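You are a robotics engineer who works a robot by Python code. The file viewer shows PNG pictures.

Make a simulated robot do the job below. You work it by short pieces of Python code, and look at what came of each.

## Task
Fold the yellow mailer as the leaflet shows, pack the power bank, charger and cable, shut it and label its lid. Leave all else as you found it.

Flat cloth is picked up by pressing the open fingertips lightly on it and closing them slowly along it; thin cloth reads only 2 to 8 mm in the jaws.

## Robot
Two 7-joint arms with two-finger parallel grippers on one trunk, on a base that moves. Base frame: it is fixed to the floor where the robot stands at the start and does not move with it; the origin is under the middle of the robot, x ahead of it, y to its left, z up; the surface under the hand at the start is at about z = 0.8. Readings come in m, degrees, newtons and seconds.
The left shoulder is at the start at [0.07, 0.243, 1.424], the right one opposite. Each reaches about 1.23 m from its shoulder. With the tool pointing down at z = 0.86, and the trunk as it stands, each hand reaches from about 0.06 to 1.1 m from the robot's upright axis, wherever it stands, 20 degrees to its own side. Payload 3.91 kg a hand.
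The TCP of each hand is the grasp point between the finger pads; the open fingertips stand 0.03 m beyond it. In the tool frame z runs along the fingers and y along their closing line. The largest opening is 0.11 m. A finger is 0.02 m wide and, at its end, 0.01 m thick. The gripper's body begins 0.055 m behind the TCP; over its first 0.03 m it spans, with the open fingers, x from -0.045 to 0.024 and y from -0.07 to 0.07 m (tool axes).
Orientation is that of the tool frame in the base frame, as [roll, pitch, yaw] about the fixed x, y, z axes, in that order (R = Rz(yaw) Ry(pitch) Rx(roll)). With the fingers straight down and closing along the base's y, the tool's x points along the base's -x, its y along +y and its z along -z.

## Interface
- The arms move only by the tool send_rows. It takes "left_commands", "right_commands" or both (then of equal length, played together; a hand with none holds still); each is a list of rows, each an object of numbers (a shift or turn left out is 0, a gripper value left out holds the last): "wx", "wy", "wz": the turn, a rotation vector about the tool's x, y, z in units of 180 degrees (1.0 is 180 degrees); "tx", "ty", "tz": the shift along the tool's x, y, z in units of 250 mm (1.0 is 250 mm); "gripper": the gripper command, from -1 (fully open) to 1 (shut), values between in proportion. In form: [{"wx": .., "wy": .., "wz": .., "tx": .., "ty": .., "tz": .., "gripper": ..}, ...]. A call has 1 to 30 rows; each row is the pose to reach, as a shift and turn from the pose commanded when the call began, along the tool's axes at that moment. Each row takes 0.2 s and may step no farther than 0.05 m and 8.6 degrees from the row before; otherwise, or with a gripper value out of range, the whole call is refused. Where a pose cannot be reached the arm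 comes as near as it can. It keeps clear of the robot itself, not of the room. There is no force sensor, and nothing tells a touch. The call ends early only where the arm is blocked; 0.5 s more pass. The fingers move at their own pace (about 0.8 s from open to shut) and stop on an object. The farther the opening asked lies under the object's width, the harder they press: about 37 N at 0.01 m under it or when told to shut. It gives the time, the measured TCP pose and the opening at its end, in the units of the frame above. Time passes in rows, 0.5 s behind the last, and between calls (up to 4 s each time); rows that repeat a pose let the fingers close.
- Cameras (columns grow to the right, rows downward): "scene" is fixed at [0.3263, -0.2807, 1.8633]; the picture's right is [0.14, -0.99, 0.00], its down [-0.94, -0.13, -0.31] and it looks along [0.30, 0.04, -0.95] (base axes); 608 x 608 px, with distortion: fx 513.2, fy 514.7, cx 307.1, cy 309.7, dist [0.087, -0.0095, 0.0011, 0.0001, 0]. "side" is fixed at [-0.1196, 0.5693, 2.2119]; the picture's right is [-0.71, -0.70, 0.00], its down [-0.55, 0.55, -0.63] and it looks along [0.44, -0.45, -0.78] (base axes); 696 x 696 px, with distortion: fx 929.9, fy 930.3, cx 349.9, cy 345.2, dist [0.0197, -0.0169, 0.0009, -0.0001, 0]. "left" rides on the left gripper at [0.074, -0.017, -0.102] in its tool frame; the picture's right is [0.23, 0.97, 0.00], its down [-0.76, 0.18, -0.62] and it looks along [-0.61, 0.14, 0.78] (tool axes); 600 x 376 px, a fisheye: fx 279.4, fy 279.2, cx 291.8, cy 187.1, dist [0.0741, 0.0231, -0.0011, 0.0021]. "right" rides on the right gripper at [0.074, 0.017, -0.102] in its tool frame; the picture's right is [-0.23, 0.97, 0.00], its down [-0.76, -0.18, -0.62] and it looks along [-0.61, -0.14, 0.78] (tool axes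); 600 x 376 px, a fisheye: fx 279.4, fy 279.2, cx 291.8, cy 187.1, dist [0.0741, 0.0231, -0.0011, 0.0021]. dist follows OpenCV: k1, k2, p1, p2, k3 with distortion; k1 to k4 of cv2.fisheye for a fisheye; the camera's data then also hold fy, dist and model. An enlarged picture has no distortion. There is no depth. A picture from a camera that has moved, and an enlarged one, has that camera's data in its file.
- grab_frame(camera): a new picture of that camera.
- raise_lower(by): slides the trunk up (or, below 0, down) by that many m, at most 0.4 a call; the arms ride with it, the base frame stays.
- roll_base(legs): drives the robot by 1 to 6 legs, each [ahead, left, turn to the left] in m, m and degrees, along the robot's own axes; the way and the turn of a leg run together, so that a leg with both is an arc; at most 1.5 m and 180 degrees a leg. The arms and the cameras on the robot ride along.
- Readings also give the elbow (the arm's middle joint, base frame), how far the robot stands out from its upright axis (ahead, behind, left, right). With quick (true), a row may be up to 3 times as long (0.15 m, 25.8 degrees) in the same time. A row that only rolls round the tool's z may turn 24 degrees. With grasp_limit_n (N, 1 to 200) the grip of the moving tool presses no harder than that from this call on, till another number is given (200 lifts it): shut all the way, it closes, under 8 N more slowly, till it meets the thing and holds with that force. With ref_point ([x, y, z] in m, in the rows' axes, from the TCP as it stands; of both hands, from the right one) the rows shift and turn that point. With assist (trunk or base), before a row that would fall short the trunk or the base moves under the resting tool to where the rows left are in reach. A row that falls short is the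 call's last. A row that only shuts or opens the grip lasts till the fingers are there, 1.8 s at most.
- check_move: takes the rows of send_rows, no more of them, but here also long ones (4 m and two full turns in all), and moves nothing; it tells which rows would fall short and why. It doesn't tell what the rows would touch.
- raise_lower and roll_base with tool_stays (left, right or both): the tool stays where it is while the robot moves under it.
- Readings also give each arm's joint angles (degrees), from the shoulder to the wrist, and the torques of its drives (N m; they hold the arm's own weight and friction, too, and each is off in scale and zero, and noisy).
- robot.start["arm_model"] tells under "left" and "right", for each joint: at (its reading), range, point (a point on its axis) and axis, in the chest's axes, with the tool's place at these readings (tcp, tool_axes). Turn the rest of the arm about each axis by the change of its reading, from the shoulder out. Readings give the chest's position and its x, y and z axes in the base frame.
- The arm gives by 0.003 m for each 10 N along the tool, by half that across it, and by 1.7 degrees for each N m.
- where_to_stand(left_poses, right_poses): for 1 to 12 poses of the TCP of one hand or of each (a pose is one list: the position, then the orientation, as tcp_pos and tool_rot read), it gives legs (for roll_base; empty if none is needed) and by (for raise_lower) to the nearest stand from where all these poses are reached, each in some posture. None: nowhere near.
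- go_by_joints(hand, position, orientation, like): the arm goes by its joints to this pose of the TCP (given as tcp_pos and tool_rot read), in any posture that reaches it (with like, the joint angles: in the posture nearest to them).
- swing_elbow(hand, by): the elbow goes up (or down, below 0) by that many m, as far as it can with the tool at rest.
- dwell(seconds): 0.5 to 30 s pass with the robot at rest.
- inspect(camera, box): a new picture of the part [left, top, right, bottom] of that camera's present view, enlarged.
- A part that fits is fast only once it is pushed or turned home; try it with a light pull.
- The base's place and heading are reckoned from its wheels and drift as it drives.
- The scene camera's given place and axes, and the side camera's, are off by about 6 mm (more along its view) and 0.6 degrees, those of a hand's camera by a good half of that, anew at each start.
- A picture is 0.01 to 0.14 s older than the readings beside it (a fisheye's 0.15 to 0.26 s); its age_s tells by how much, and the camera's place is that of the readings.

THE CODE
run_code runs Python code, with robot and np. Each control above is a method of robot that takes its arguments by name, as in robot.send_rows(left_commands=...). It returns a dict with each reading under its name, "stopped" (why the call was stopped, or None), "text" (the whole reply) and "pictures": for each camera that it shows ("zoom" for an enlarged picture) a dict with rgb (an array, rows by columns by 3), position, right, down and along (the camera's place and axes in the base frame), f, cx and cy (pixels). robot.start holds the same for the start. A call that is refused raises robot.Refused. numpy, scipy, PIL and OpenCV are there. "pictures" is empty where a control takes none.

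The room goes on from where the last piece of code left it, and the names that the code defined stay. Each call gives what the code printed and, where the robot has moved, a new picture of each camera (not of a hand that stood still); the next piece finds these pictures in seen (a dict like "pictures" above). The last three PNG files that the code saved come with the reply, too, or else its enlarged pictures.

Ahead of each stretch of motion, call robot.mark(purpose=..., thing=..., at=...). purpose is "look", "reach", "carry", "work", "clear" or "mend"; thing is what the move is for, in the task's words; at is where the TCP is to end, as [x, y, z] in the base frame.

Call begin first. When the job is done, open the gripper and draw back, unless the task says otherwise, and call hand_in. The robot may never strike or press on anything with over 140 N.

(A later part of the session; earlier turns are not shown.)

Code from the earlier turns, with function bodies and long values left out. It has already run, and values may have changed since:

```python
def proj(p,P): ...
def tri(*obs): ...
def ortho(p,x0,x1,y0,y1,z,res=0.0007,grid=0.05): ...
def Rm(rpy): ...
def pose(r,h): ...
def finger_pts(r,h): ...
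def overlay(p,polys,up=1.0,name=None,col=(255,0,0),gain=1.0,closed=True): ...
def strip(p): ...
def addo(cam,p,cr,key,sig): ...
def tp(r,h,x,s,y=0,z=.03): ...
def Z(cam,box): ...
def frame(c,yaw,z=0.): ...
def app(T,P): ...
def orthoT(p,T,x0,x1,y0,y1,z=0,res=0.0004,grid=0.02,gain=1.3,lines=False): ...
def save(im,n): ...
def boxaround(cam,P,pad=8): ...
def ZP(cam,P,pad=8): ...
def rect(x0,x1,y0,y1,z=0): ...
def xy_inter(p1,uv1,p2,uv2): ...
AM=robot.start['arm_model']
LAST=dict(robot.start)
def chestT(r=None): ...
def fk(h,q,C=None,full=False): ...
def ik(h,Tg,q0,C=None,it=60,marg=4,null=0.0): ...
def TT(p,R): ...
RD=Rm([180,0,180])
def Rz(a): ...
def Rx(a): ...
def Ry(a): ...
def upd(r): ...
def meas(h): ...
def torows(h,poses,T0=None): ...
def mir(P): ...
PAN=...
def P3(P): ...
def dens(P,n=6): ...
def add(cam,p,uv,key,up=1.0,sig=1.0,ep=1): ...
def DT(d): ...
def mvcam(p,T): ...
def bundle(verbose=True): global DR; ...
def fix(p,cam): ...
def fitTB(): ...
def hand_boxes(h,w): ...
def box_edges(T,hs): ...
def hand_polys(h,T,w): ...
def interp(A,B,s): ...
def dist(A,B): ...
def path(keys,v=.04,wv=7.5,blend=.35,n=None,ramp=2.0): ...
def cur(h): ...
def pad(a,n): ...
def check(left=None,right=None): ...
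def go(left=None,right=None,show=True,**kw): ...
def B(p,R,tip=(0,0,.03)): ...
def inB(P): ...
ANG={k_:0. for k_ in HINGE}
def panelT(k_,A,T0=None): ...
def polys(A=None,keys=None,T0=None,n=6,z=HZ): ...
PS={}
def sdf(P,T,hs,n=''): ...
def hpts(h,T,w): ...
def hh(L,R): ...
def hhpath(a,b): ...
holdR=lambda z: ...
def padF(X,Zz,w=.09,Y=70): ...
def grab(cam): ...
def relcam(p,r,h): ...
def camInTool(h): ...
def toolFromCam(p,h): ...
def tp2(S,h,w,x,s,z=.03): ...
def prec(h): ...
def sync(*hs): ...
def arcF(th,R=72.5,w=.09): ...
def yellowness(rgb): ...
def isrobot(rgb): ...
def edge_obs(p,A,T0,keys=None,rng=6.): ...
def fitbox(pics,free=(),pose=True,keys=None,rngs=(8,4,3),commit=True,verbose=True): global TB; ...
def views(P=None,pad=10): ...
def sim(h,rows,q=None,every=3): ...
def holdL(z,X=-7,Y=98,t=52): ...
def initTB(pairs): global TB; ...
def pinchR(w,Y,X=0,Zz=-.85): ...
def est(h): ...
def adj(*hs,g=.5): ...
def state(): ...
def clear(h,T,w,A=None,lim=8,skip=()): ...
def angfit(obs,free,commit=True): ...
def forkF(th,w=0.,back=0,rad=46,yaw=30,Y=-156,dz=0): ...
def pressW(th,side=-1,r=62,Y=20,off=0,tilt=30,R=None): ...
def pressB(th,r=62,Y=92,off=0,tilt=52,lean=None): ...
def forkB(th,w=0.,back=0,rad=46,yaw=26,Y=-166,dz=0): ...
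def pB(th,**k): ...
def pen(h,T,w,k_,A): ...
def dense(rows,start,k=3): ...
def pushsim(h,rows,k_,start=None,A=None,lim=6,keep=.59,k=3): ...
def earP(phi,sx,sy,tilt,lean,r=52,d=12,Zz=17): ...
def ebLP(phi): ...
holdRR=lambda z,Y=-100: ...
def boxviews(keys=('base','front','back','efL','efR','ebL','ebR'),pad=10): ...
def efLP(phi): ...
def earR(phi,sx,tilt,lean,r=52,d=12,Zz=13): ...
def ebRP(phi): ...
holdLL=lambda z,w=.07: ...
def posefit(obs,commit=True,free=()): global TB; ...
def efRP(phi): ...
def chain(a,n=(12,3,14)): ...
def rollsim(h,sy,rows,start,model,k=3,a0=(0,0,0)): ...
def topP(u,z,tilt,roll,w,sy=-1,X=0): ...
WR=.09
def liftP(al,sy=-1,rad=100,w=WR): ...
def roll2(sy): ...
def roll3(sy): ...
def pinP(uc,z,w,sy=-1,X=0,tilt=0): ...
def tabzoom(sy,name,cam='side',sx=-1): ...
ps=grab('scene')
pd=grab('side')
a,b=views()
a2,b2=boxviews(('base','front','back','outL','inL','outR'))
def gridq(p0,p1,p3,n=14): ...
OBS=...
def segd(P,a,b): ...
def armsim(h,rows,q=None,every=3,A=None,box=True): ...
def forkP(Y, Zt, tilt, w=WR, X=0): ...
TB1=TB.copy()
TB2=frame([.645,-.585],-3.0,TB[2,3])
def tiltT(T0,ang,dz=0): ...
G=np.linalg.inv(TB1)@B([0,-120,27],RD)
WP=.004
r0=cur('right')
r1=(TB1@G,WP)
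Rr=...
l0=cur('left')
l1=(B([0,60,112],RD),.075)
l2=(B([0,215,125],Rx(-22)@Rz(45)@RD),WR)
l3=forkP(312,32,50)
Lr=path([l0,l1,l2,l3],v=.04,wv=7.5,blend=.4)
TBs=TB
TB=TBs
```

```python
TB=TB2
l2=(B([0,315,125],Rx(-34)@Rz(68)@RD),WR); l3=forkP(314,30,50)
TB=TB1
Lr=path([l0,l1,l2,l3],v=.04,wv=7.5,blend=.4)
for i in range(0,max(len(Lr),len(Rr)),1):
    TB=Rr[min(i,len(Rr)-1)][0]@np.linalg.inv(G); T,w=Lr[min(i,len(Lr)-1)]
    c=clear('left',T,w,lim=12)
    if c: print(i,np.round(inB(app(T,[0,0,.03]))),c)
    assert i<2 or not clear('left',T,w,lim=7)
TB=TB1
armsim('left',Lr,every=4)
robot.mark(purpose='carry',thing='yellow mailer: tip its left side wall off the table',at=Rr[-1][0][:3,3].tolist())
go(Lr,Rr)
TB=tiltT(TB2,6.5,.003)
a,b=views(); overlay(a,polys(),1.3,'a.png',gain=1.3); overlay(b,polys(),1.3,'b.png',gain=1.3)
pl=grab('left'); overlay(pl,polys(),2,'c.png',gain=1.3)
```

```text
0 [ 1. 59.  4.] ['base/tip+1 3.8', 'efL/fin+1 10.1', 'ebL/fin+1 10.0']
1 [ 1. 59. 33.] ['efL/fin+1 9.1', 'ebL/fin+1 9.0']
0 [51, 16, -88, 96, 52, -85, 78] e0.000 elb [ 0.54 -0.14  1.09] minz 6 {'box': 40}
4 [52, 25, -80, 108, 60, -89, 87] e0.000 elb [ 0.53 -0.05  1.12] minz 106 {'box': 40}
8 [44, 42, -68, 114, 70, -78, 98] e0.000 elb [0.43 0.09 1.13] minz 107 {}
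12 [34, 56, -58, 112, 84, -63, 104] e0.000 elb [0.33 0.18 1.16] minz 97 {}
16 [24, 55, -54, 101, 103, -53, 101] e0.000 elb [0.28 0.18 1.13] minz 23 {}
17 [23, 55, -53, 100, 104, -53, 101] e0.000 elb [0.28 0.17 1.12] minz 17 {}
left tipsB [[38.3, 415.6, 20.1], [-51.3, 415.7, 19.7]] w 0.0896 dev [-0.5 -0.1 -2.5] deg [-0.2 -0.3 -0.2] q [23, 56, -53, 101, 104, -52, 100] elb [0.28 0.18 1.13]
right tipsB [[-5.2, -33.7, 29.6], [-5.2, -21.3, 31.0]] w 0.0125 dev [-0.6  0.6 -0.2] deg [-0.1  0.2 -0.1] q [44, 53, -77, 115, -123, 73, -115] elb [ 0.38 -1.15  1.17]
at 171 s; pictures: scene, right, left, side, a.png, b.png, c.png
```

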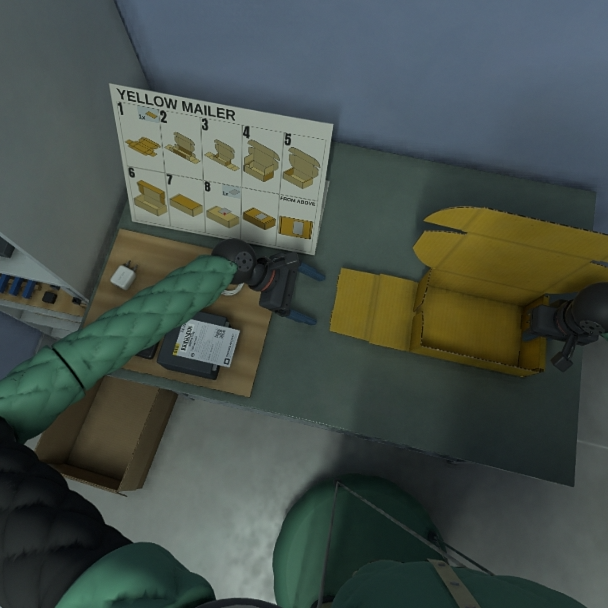

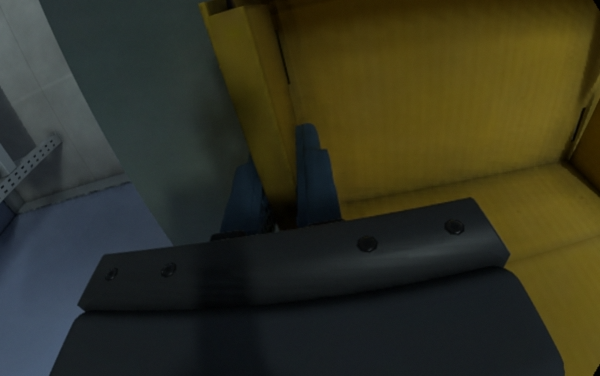

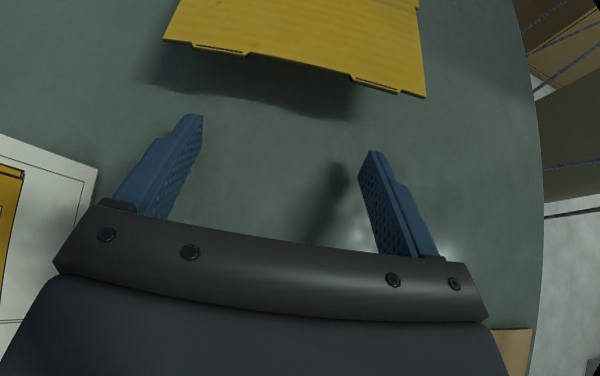

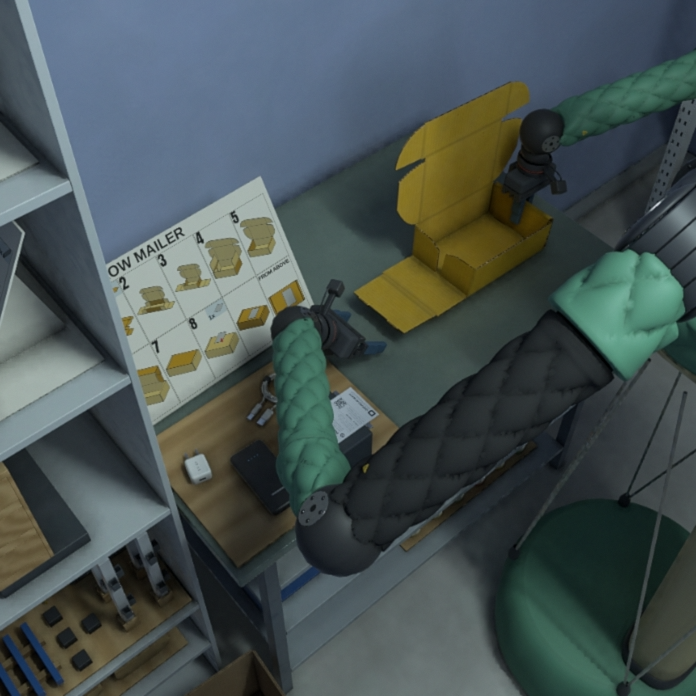

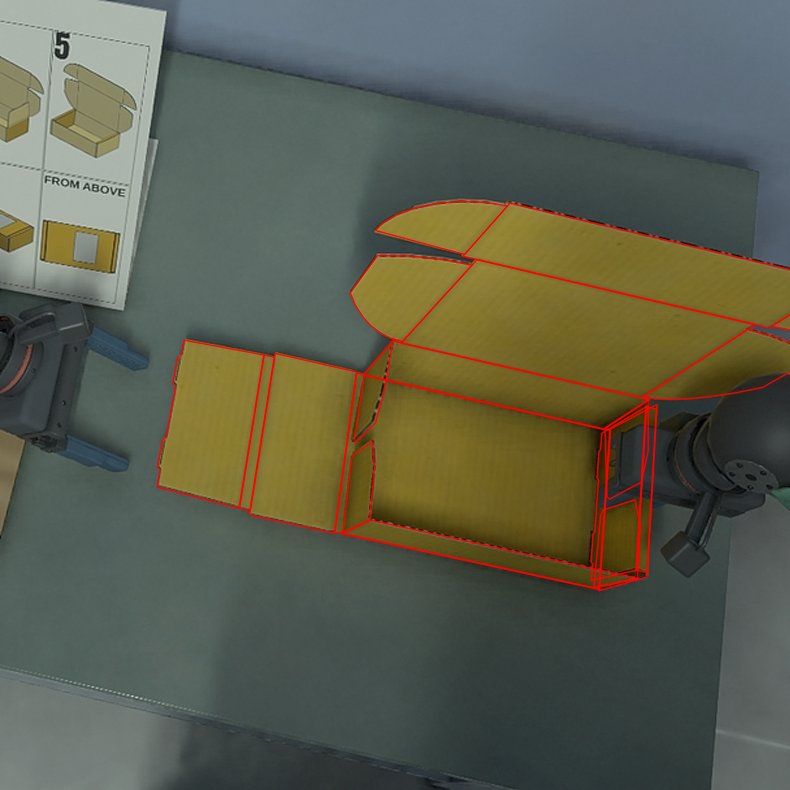

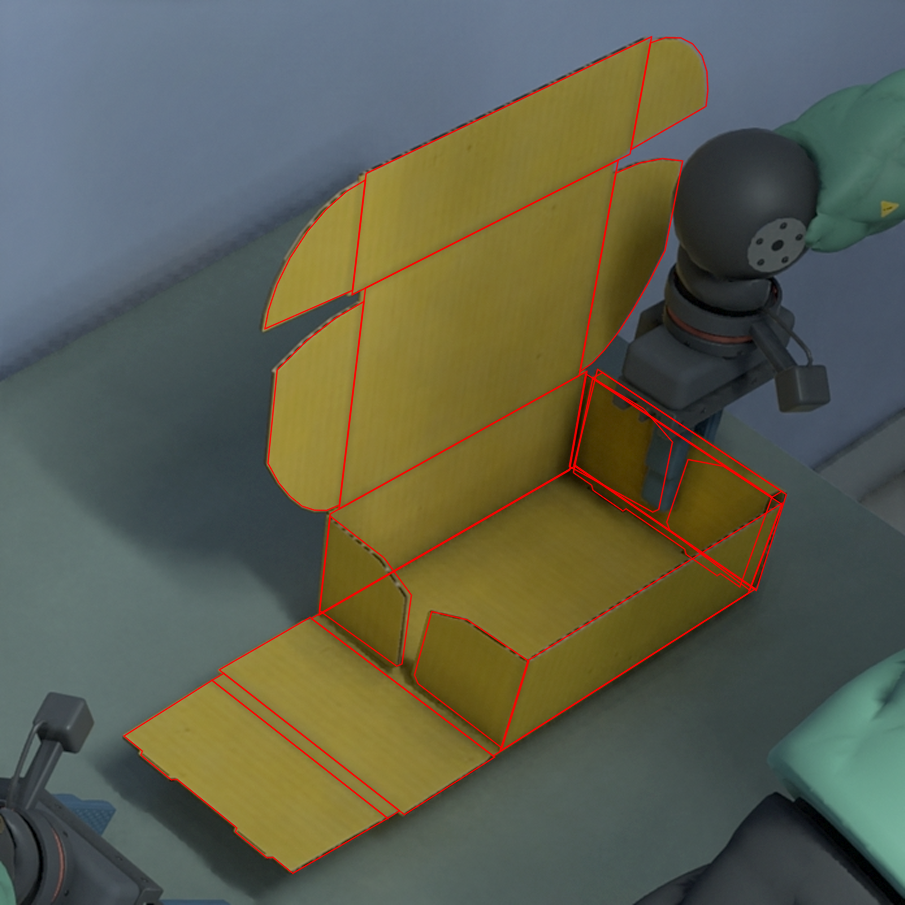

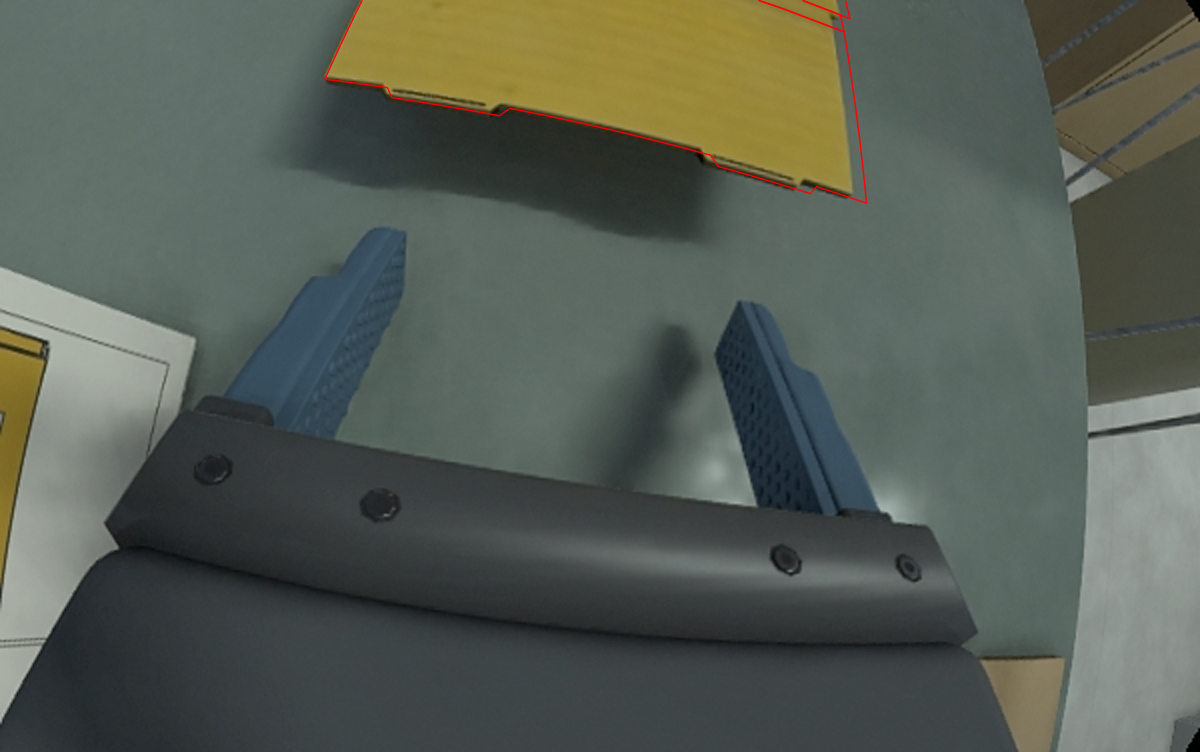

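```python
TB=TB2.copy()
l0=cur('left')
Lr=path([l0,forkP(290,23,50),forkP(268,24,50)],v=.016,wv=7.5,blend=.4,ramp=1.5)
r0=cur('right')
R1=[r0]*(len(Lr)-1)+path([r0,(tiltT(TB2,4,0)@G,WP),(TB2@G,WP)],v=.01,wv=1.6,ramp=1)
print(len(Lr),len(R1))
robot.mark(purpose='reach',thing='left side wall of the yellow mailer: fingers under it, box set flat',at=Lr[-1][0][:3,3].tolist())
go(Lr,R1,show=False)
r0=cur('right')
R2=[(r0[0],.03)]*2+path([(r0[0],.03),(B([0,-120,104],RD),.036),(B([0,-45,104],RD),.066),(B([0,-45,10],RD),.07)],v=.035,blend=.3)+[(B([0,-45,z],RD),.07) for z in(3,-2,-6)]
A=dict(ANG,outL=12)
for i,(T,w) in enumerate(dense(R2,r0,2)):
    c=clear('right',T,w,A,lim=5,skip=('base','efR','ebR'))
    if c: print(i/2,np.round(inB(app(T,[0,0,.03]))),round(w,3),c)
robot.mark(purpose='reach',thing='floor of the yellow mailer, to hold it down',at=R2[-1][0][:3,3].tolist())
go(None,R2)
ANG['outL']=13
a,b=views()
x=fitbox([a,b],free=('back','lid','outL'),keys=['lid','flap','lockL','lockR','dustL','dustR','outL','inL','outR'],commit=True)
overlay(a,polys(),1.3,'a.png',gain=1.3); overlay(b,polys(),1.3,'b.png',gain=1.3)
```

```text
5 10
0.0 [   0. -120.   27.] 0.017 ['outR/fin-1 2.7', 'topR/fin+1 1.8', 'inR/fin+1 1.8']
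left tipsB [[44.7, 274.6, 13.7], [-44.9, 274.9, 13.4]] w 0.0896 dev [-0.1  0.4 -2.9] deg [-0.2 -0.2 -0.2] q [24, 53, -56, 102, 100, -50, 105] elb [0.29 0.16 1.11]
right tipsB [[-0.3, -80.2, 0.3], [0.1, -9.9, 0.4]] w 0.0703 dev [-0.1 -0.1  6.4] deg [ 0.   0.  -0.3] q [45, 43, -81, 111, -129, 81, -108] elb [ 0.43 -1.08  1.13]
fit [ 644.78 -587.36   -3.38   86.4    -0.2    12.87] {'back': np.float64(86.4), 'lid': np.float64(-0.2), 'outL': np.float64(12.9)} n [130, 139] med 0.29
at 177 s; pictures: scene, right, left, side, a.png, b.png
```

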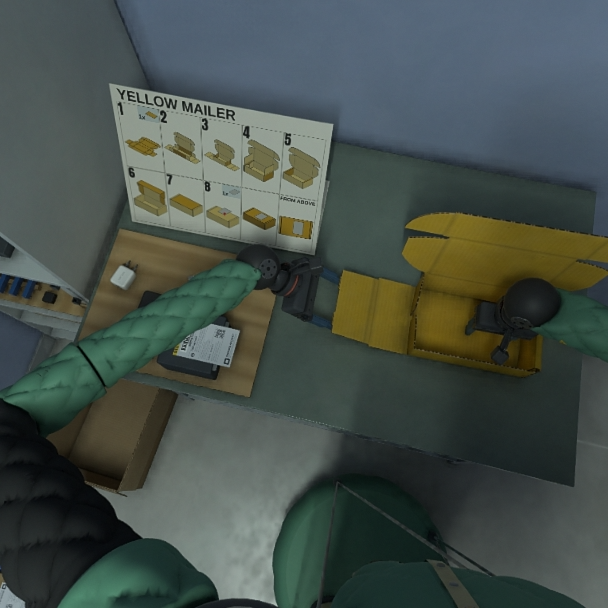

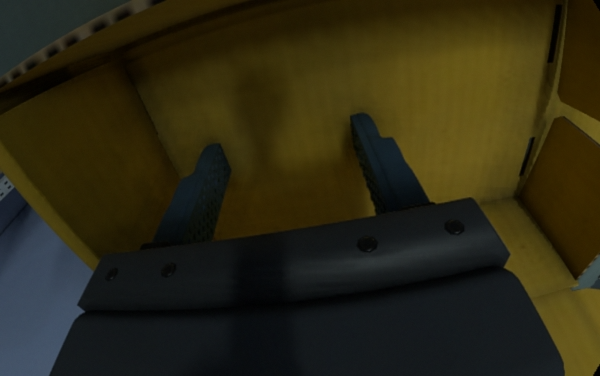

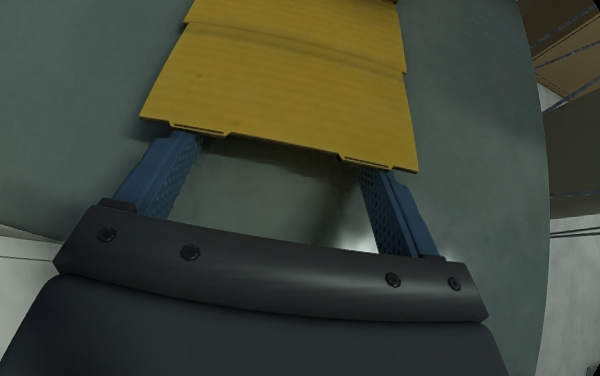

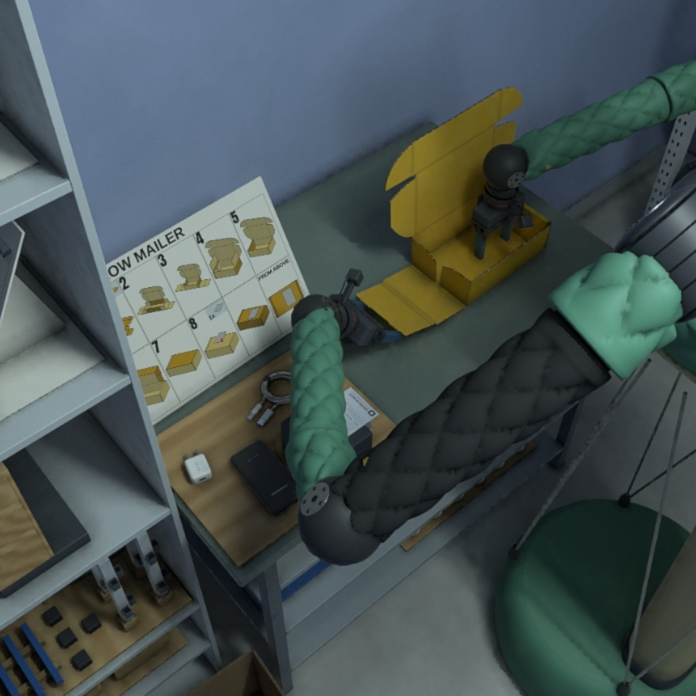

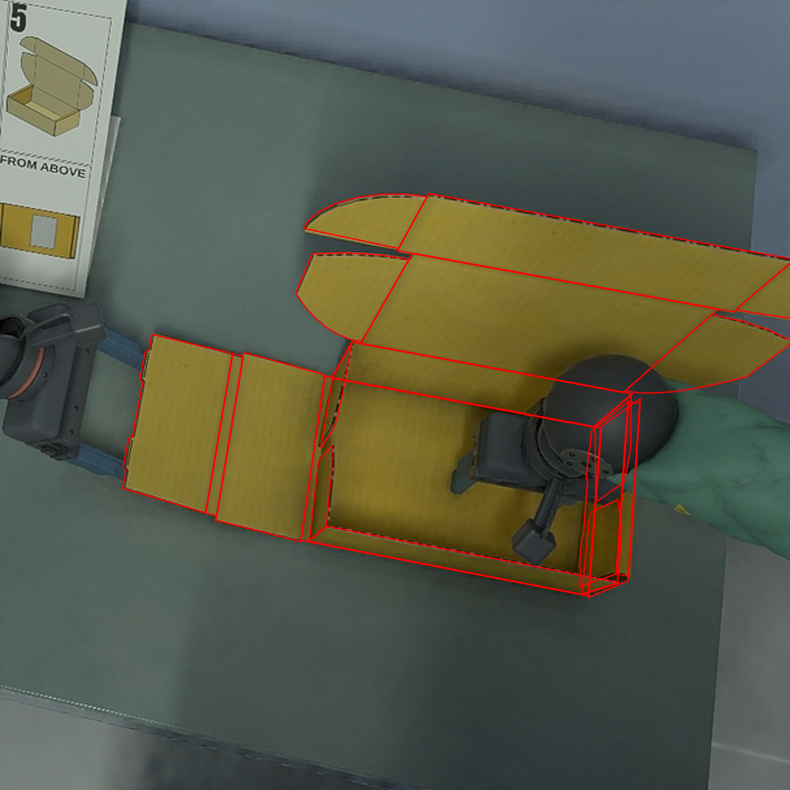

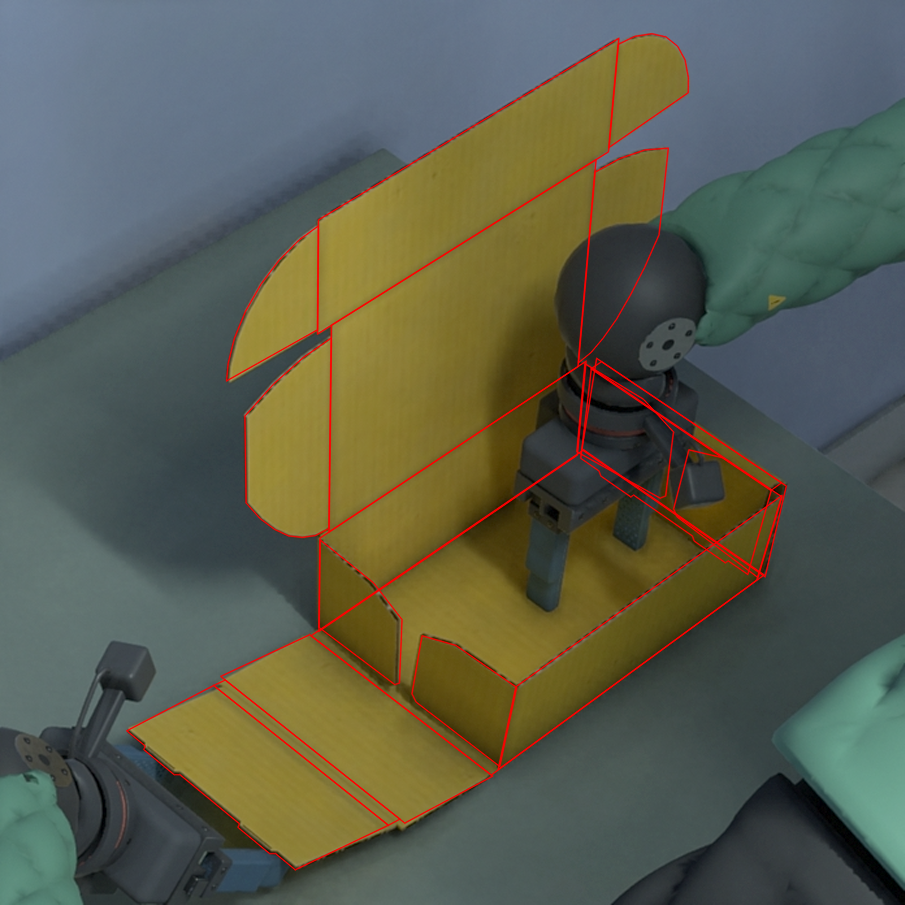

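```python
adj('left',g=.9)
def liftL(al,rad,w=WR):
    sy=1; t=np.radians(al); tilt=min(50,np.interp(al,[0,90],[92,42])); roll=np.interp(al,[55,92],[0,24])
    R=Rx(-sy*tilt)@Rz(sy*(90-roll))@RD
    u=124.5+rad*np.cos(t)+1.25*np.sin(t); z=-1.25+rad*np.sin(t)-1.25*np.cos(t)
    return (B([np.interp(al,[55,92],[50,40]),sy*u,z],R,(.01,-sy*(w/2+.005),.03)),w)
L1=[liftL(al,r) for al,r in[(11,147),(16,145),(24,140),(33,131),(43,119),(53,107),(63,98),(73,94),(83,93),(90,92)]]
L2=roll2(1)
A=dict(ANG)
for i,(T,w) in enumerate(L1):
    while any(pen('left',T,w,k_,A)<-.3 for k_ in('outL','topL','inL')) and A['outL']<95: A['outL']+=1
    print(i,np.round(inB(app(T,[0,0,.03]))),round(A['outL']),clear('left',T,w,A,10))
prev=cur('left')
for T,w in L1+L2:
    d=dist(prev[0],T); prev=(T,w); assert d[0]<.05 and d[1]<8.6,d
A=dict(ANG,outL=0)
for i,(T,w) in enumerate(L2+roll3(1)): 
    c=clear('left',T,w,A,14,skip=('outL','topL','inL'))
    if c: print('r',i,c)
armsim('left',L1+L2+roll3(1),every=4)
check(L1+L2)
```

```text
0 [  0. 275.  18.] 15 ['inL/fin-1 0.2']
1 [ -0. 271.  30.] 20 ['inL/fin-1 1.4']
2 [  0. 259.  47.] 27 ['inL/fin-1 0.6']
3 [  0. 241.  61.] 35 ['inL/fin-1 1.0']
4 [ -0. 219.  71.] 43 ['inL/tip-1 -0.2']
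5 [  0. 196.  76.] 53 ['inL/tip-1 0.1']
6 [ -1. 179.  74.] 63 ['topL/tip-1 7.9', 'inL/tip-1 0.5']
7 [ -2. 166.  73.] 73 ['topL/tip-1 3.9', 'inL/tip-1 -0.0']
8 [ -2. 155.  73.] 83 ['topL/tip-1 2.9', 'inL/tip-1 -0.2']
9 [ -2. 147.  72.] 91 ['topL/tip-1 3.1', 'inL/tip-1 0.4']
r 14 ['efL/tip+1 12.2', 'ebL/tip+1 12.2']
r 15 ['efL/tip+1 7.2', 'ebL/tip+1 7.2']
r 16 ['efL/tip+1 5.2', 'ebL/tip+1 5.2']
r 17 ['efL/fin+1 5.2', 'ebL/fin+1 5.2']
r 18 ['efL/fin+1 5.2', 'ebL/fin+1 5.2']
r 19 ['efL/fin+1 5.2', 'ebL/fin+1 5.2']
r 20 ['efL/tip+1 4.2', 'ebL/tip+1 4.2']
r 21 ['efL/tip+1 4.2', 'ebL/tip+1 4.2']
r 22 ['efL/tip+1 4.2', 'ebL/tip+1 4.2']
0 [25, 52, -56, 101, 100, -51, 106] e0.000 elb [0.3  0.16 1.1 ] minz 13 {}
4 [29, 50, -58, 107, 94, -51, 117] e0.000 elb [0.32 0.15 1.11] minz 66 {}
8 [32, 46, -62, 109, 83, -52, 111] e0.000 elb [0.36 0.12 1.09] minz 56 {}
12 [41, 43, -70, 114, 67, -65, 107] e0.000 elb [0.41 0.1  1.11] minz 69 {}
16 [50, 38, -79, 114, 59, -80, 93] e0.000 elb [0.48 0.06 1.14] minz 85 {}
20 [55, 33, -87, 111, 57, -86, 75] e0.000 elb [0.52 0.02 1.16] minz 80 {'box': 46}
24 [54, 31, -88, 108, 56, -85, 75] e0.000 elb [ 0.52 -0.    1.14] minz 53 {'box': 44}
28 [53, 31, -88, 107, 55, -83, 74] e0.000 elb [0.52 0.   1.13] minz 32 {'box': 43}
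32 [53, 32, -88, 107, 55, -83, 74] e0.000 elb [0.51 0.01 1.13] minz 30 {'box': 43}
check: every row is in reach
at 177 s; pictures: scene, side
```

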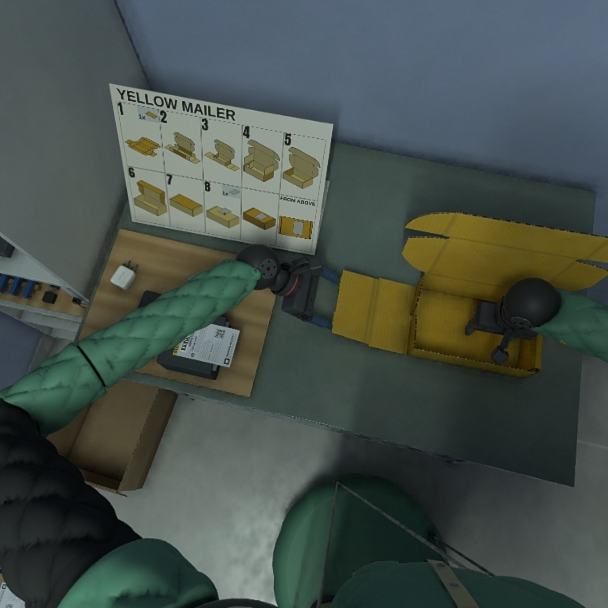

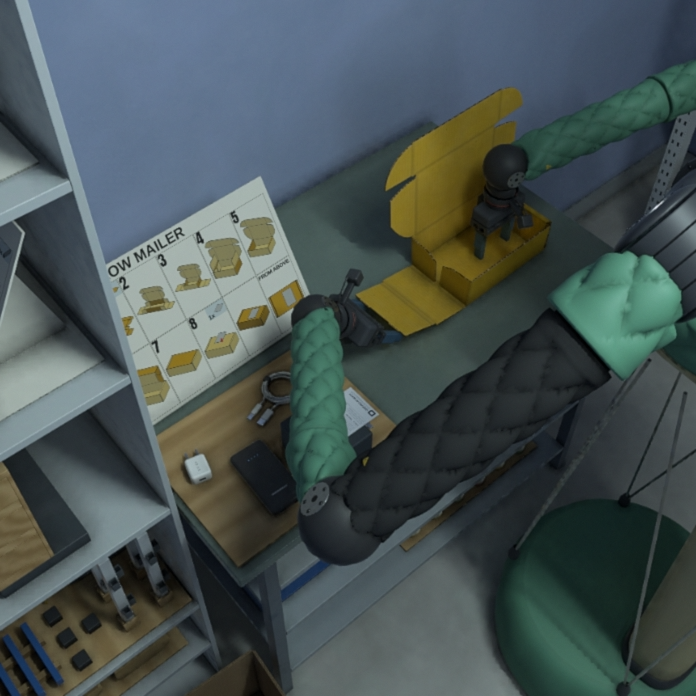

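```python
robot.mark(purpose='work',thing='left side wall of the yellow mailer: up and over the ears',at=L2[-1][0][:3,3].tolist())
go(L1+L2,None)
ANG.update(outL=90,topL=88,inL=5)
a,b=boxviews()
overlay(a,polys(keys=['outL','topL','inL','base']),1.3,'a.png',gain=1.5); overlay(b,polys(keys=['outL','topL','inL','base']),1.3,'b.png',gain=1.5)
pr=grab('right'); overlay(pr,polys(keys=['outL','topL','inL','base']),2,'c.png',gain=1.6)
```

```text
left tipsB [[2.1, 80.1, 76.3], [2.2, 169.6, 76.2]] w 0.0895 dev [ 2.3 -2.1  2.2] deg [-0.1  0.3 -0.1] q [55, 34, -86, 112, 57, -86, 75] elb [0.52 0.02 1.16]
right tipsB [[-0.0, -77.8, 0.3], [-0.2, -7.7, 0.4]] w 0.0701 dev [-0.5 -0.1  6.4] deg [ 0.   0.1 -0.2] q [45, 43, -81, 111, -129, 81, -108] elb [ 0.43 -1.08  1.13]
at 182 s; pictures: scene, left, side, a.png, b.png, c.png
```

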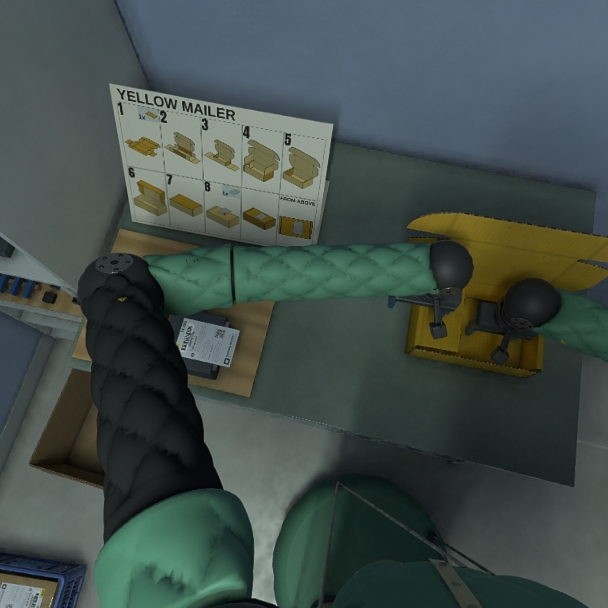

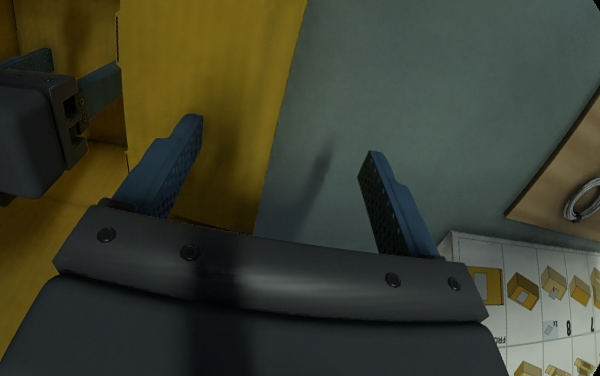

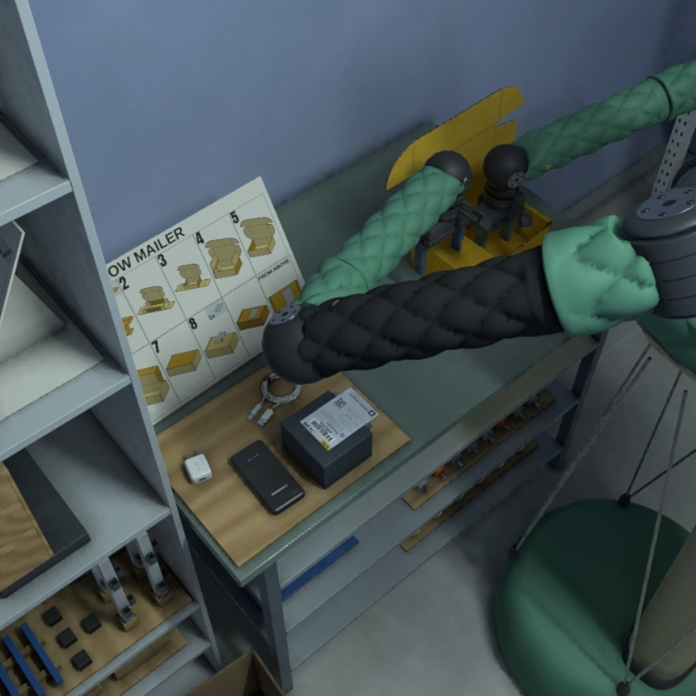

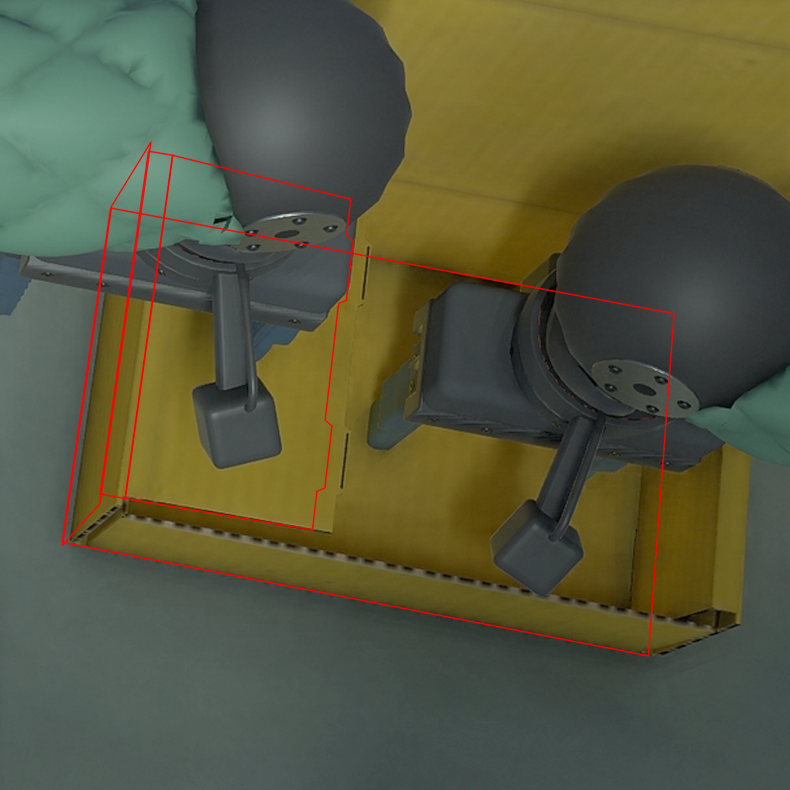

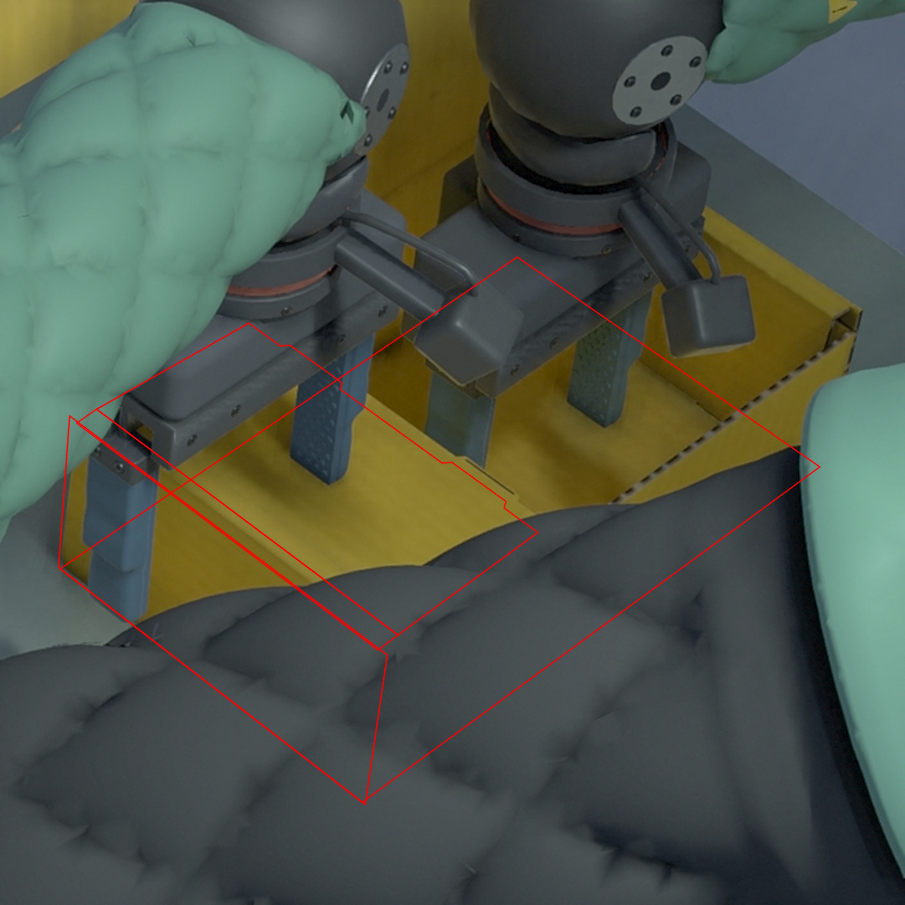

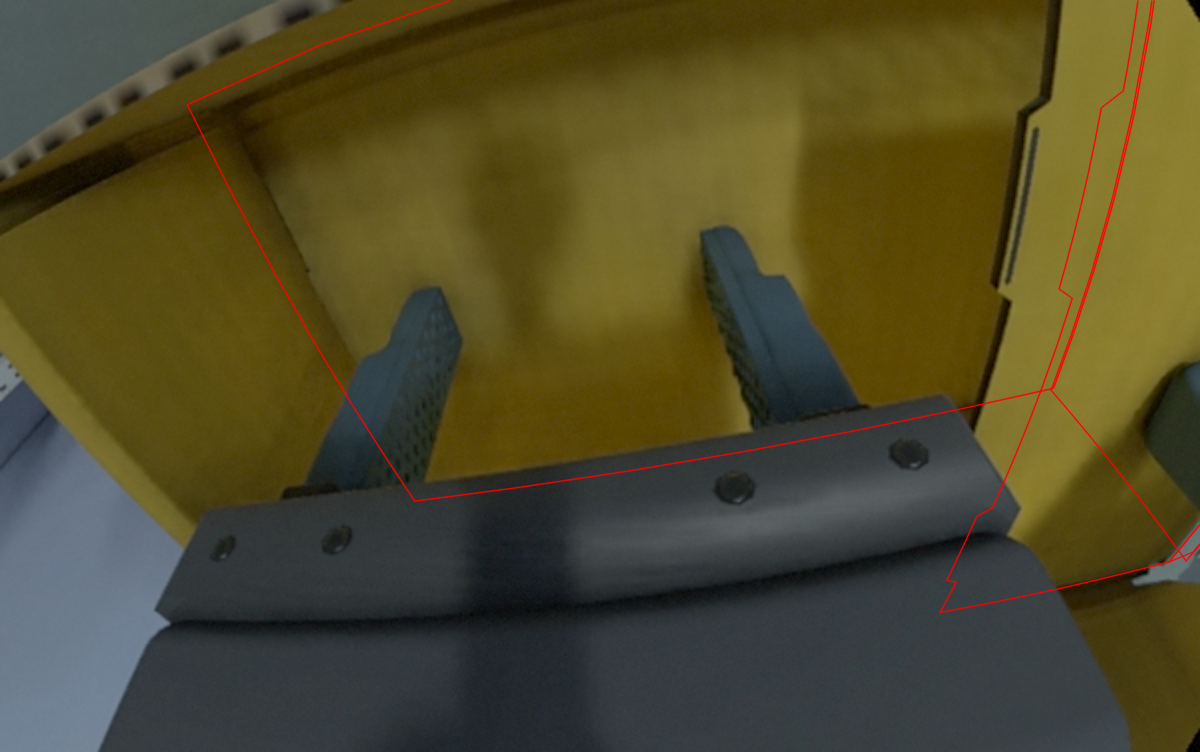

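```python
adj('left',g=.7)
L3=[topP(u,z,0,90,w,1) for u,z,w in[(81,67,.08),(80,59,.066),(81,51,.054),(83,44,.047),(87,38,.041),(93,33,.035),(99,31,.029),(104,32,.023),(108,33.5,.018),(112,35,.014)]]+[pinP(120,36.5,.0105,1),pinP(120.5,36.5,.0095,1)]
robot.mark(purpose='work',thing='left inner wall of the yellow mailer: down into its slots',at=L3[-1][0][:3,3].tolist())
go(L3,None,grasp_limit_n=35)
ANG.update(outL=90,topL=90,inL=90)
a,b=boxviews()
overlay(a,polys(keys=['outL','topL','inL','base']),1.3,'a.png',gain=1.5)
pr=grab('right'); overlay(pr,[],2,'c.png',gain=1.8)
pl=grab('left'); overlay(pl,[],2,'b.png',gain=1.8)
```

```text
left tipsB [[-1.1, 112.0, 35.1], [-1.2, 124.2, 35.1]] w 0.0122 dev [-1.2 -2.4 -1.4] deg [-0.1 -0.1  0.2] q [52, 33, -87, 109, 54, -84, 75] elb [0.51 0.01 1.14]
right tipsB [[-0.0, -78.1, -0.3], [-0.3, -8.6, -0.1]] w 0.0695 dev [-0.5 -0.9  5.8] deg [ 0.2  0.1 -0.2] q [45, 43, -81, 111, -129, 81, -108] elb [ 0.43 -1.07  1.13]
at 184 s; pictures: scene, left, side, a.png, c.png, b.png
```

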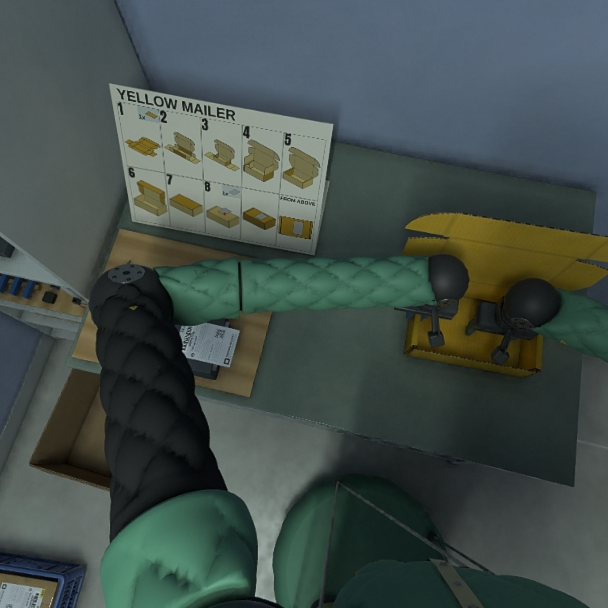

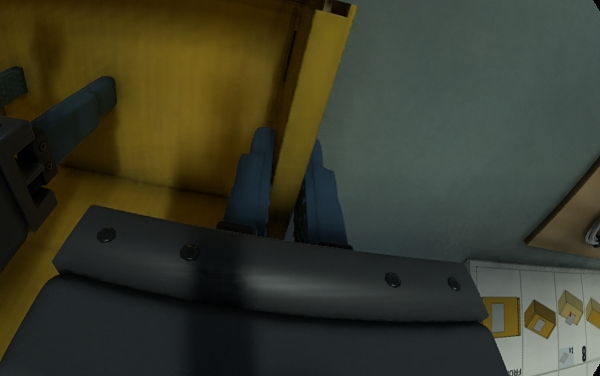

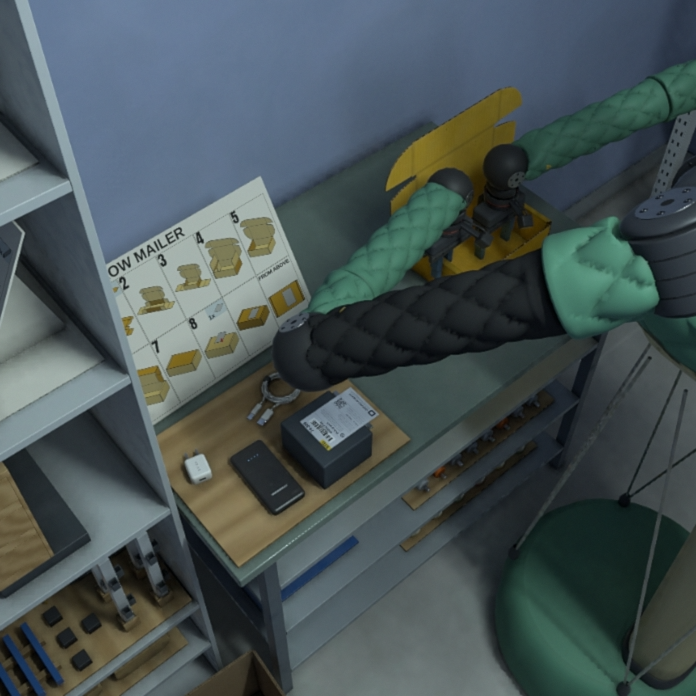

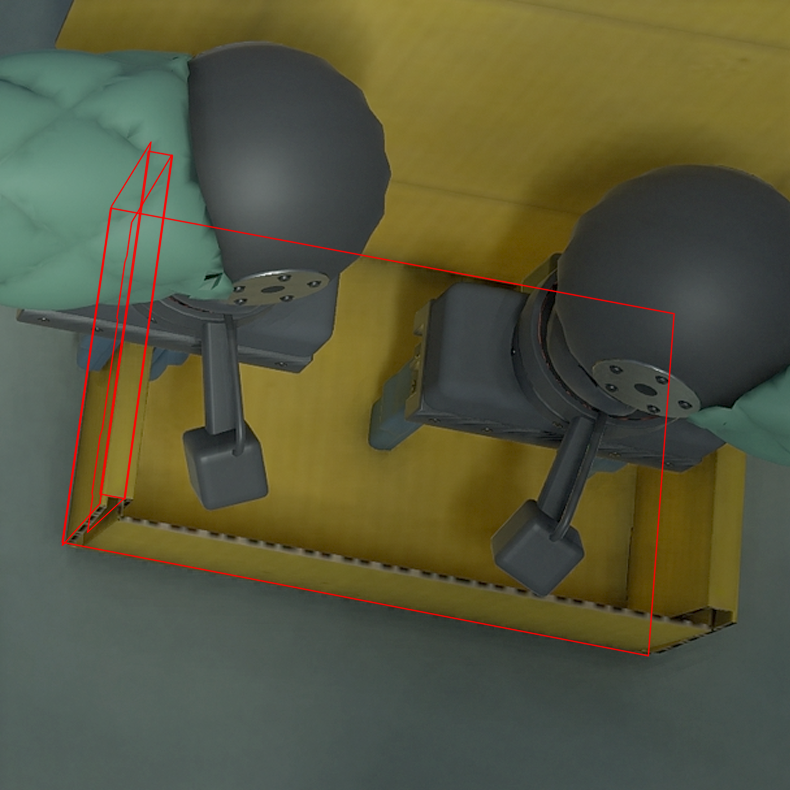

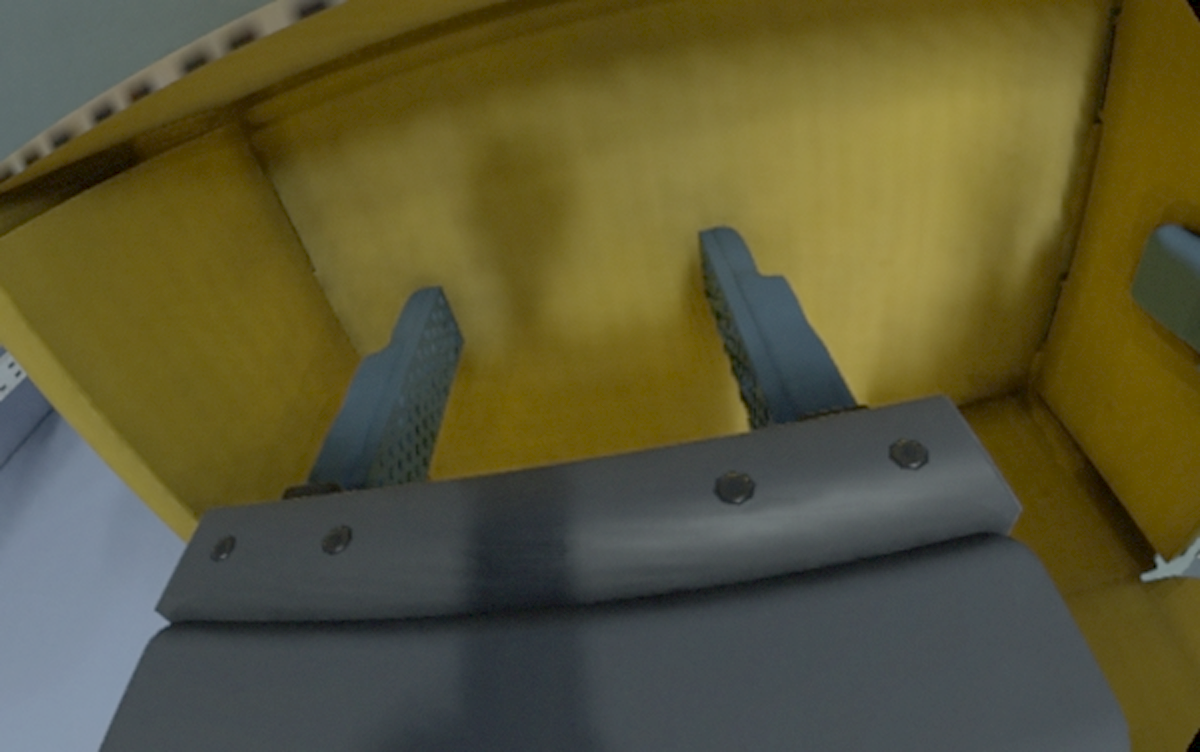

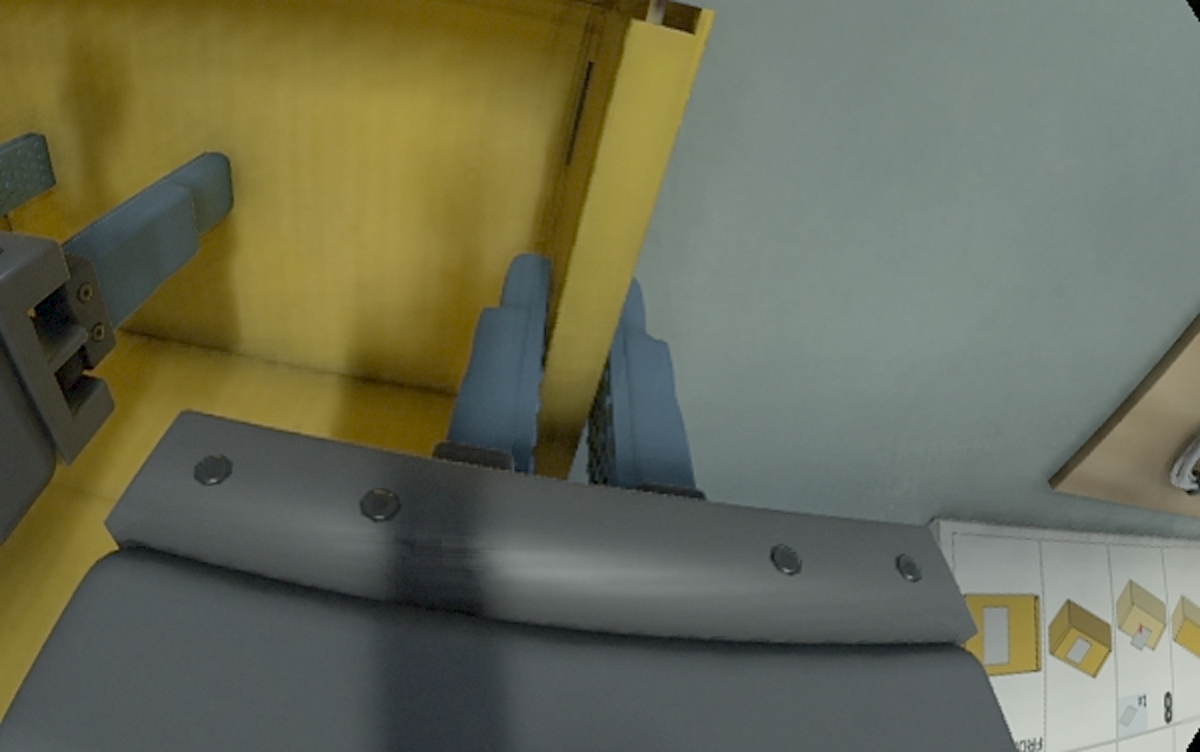

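```python
def hz(cam,P,pad=10):
    p=grab(cam); uv=proj(p,P); c=(uv.min(0)+uv.max(0))/2; s=(uv.max(0)-uv.min(0)).max()/2+pad
    H,W=p['rgb'].shape[:2]; s=min(s,H/2); c=np.clip(c,s,[W-s,H-s])
    return Z(cam,[c[0]-s,c[1]-s,c[0]+s,c[1]+s])
def Bp(P): return app(TB,np.array(P,float)/1000)
z1=hz('right',Bp([[-75,114,0],[75,114,0]]),8)
sl=[Bp([[sx*25,112,0],[sx*56,112,0],[sx*56,116.5,0],[sx*25,116.5,0]]) for sx in(1,-1)]
overlay(z1,[],1,'a.png',gain=2.2)
z2=hz('left',Bp([[-75,114,0],[-20,114,0],[-78,124,78]]),8); overlay(z2,[],1,'b.png',gain=2.0)
z3=ZP('scene',Bp([[-85,100,0],[-60,130,80]]),6); overlay(z3,[],2,'c.png',gain=1.5)
print(z1['rgb'].shape,z2['rgb'].shape,z3['rgb'].shape)
```

```text
(600, 600, 3) (600, 600, 3) (608, 608, 3)
at 184 s; pictures: a.png, b.png, c.png
```

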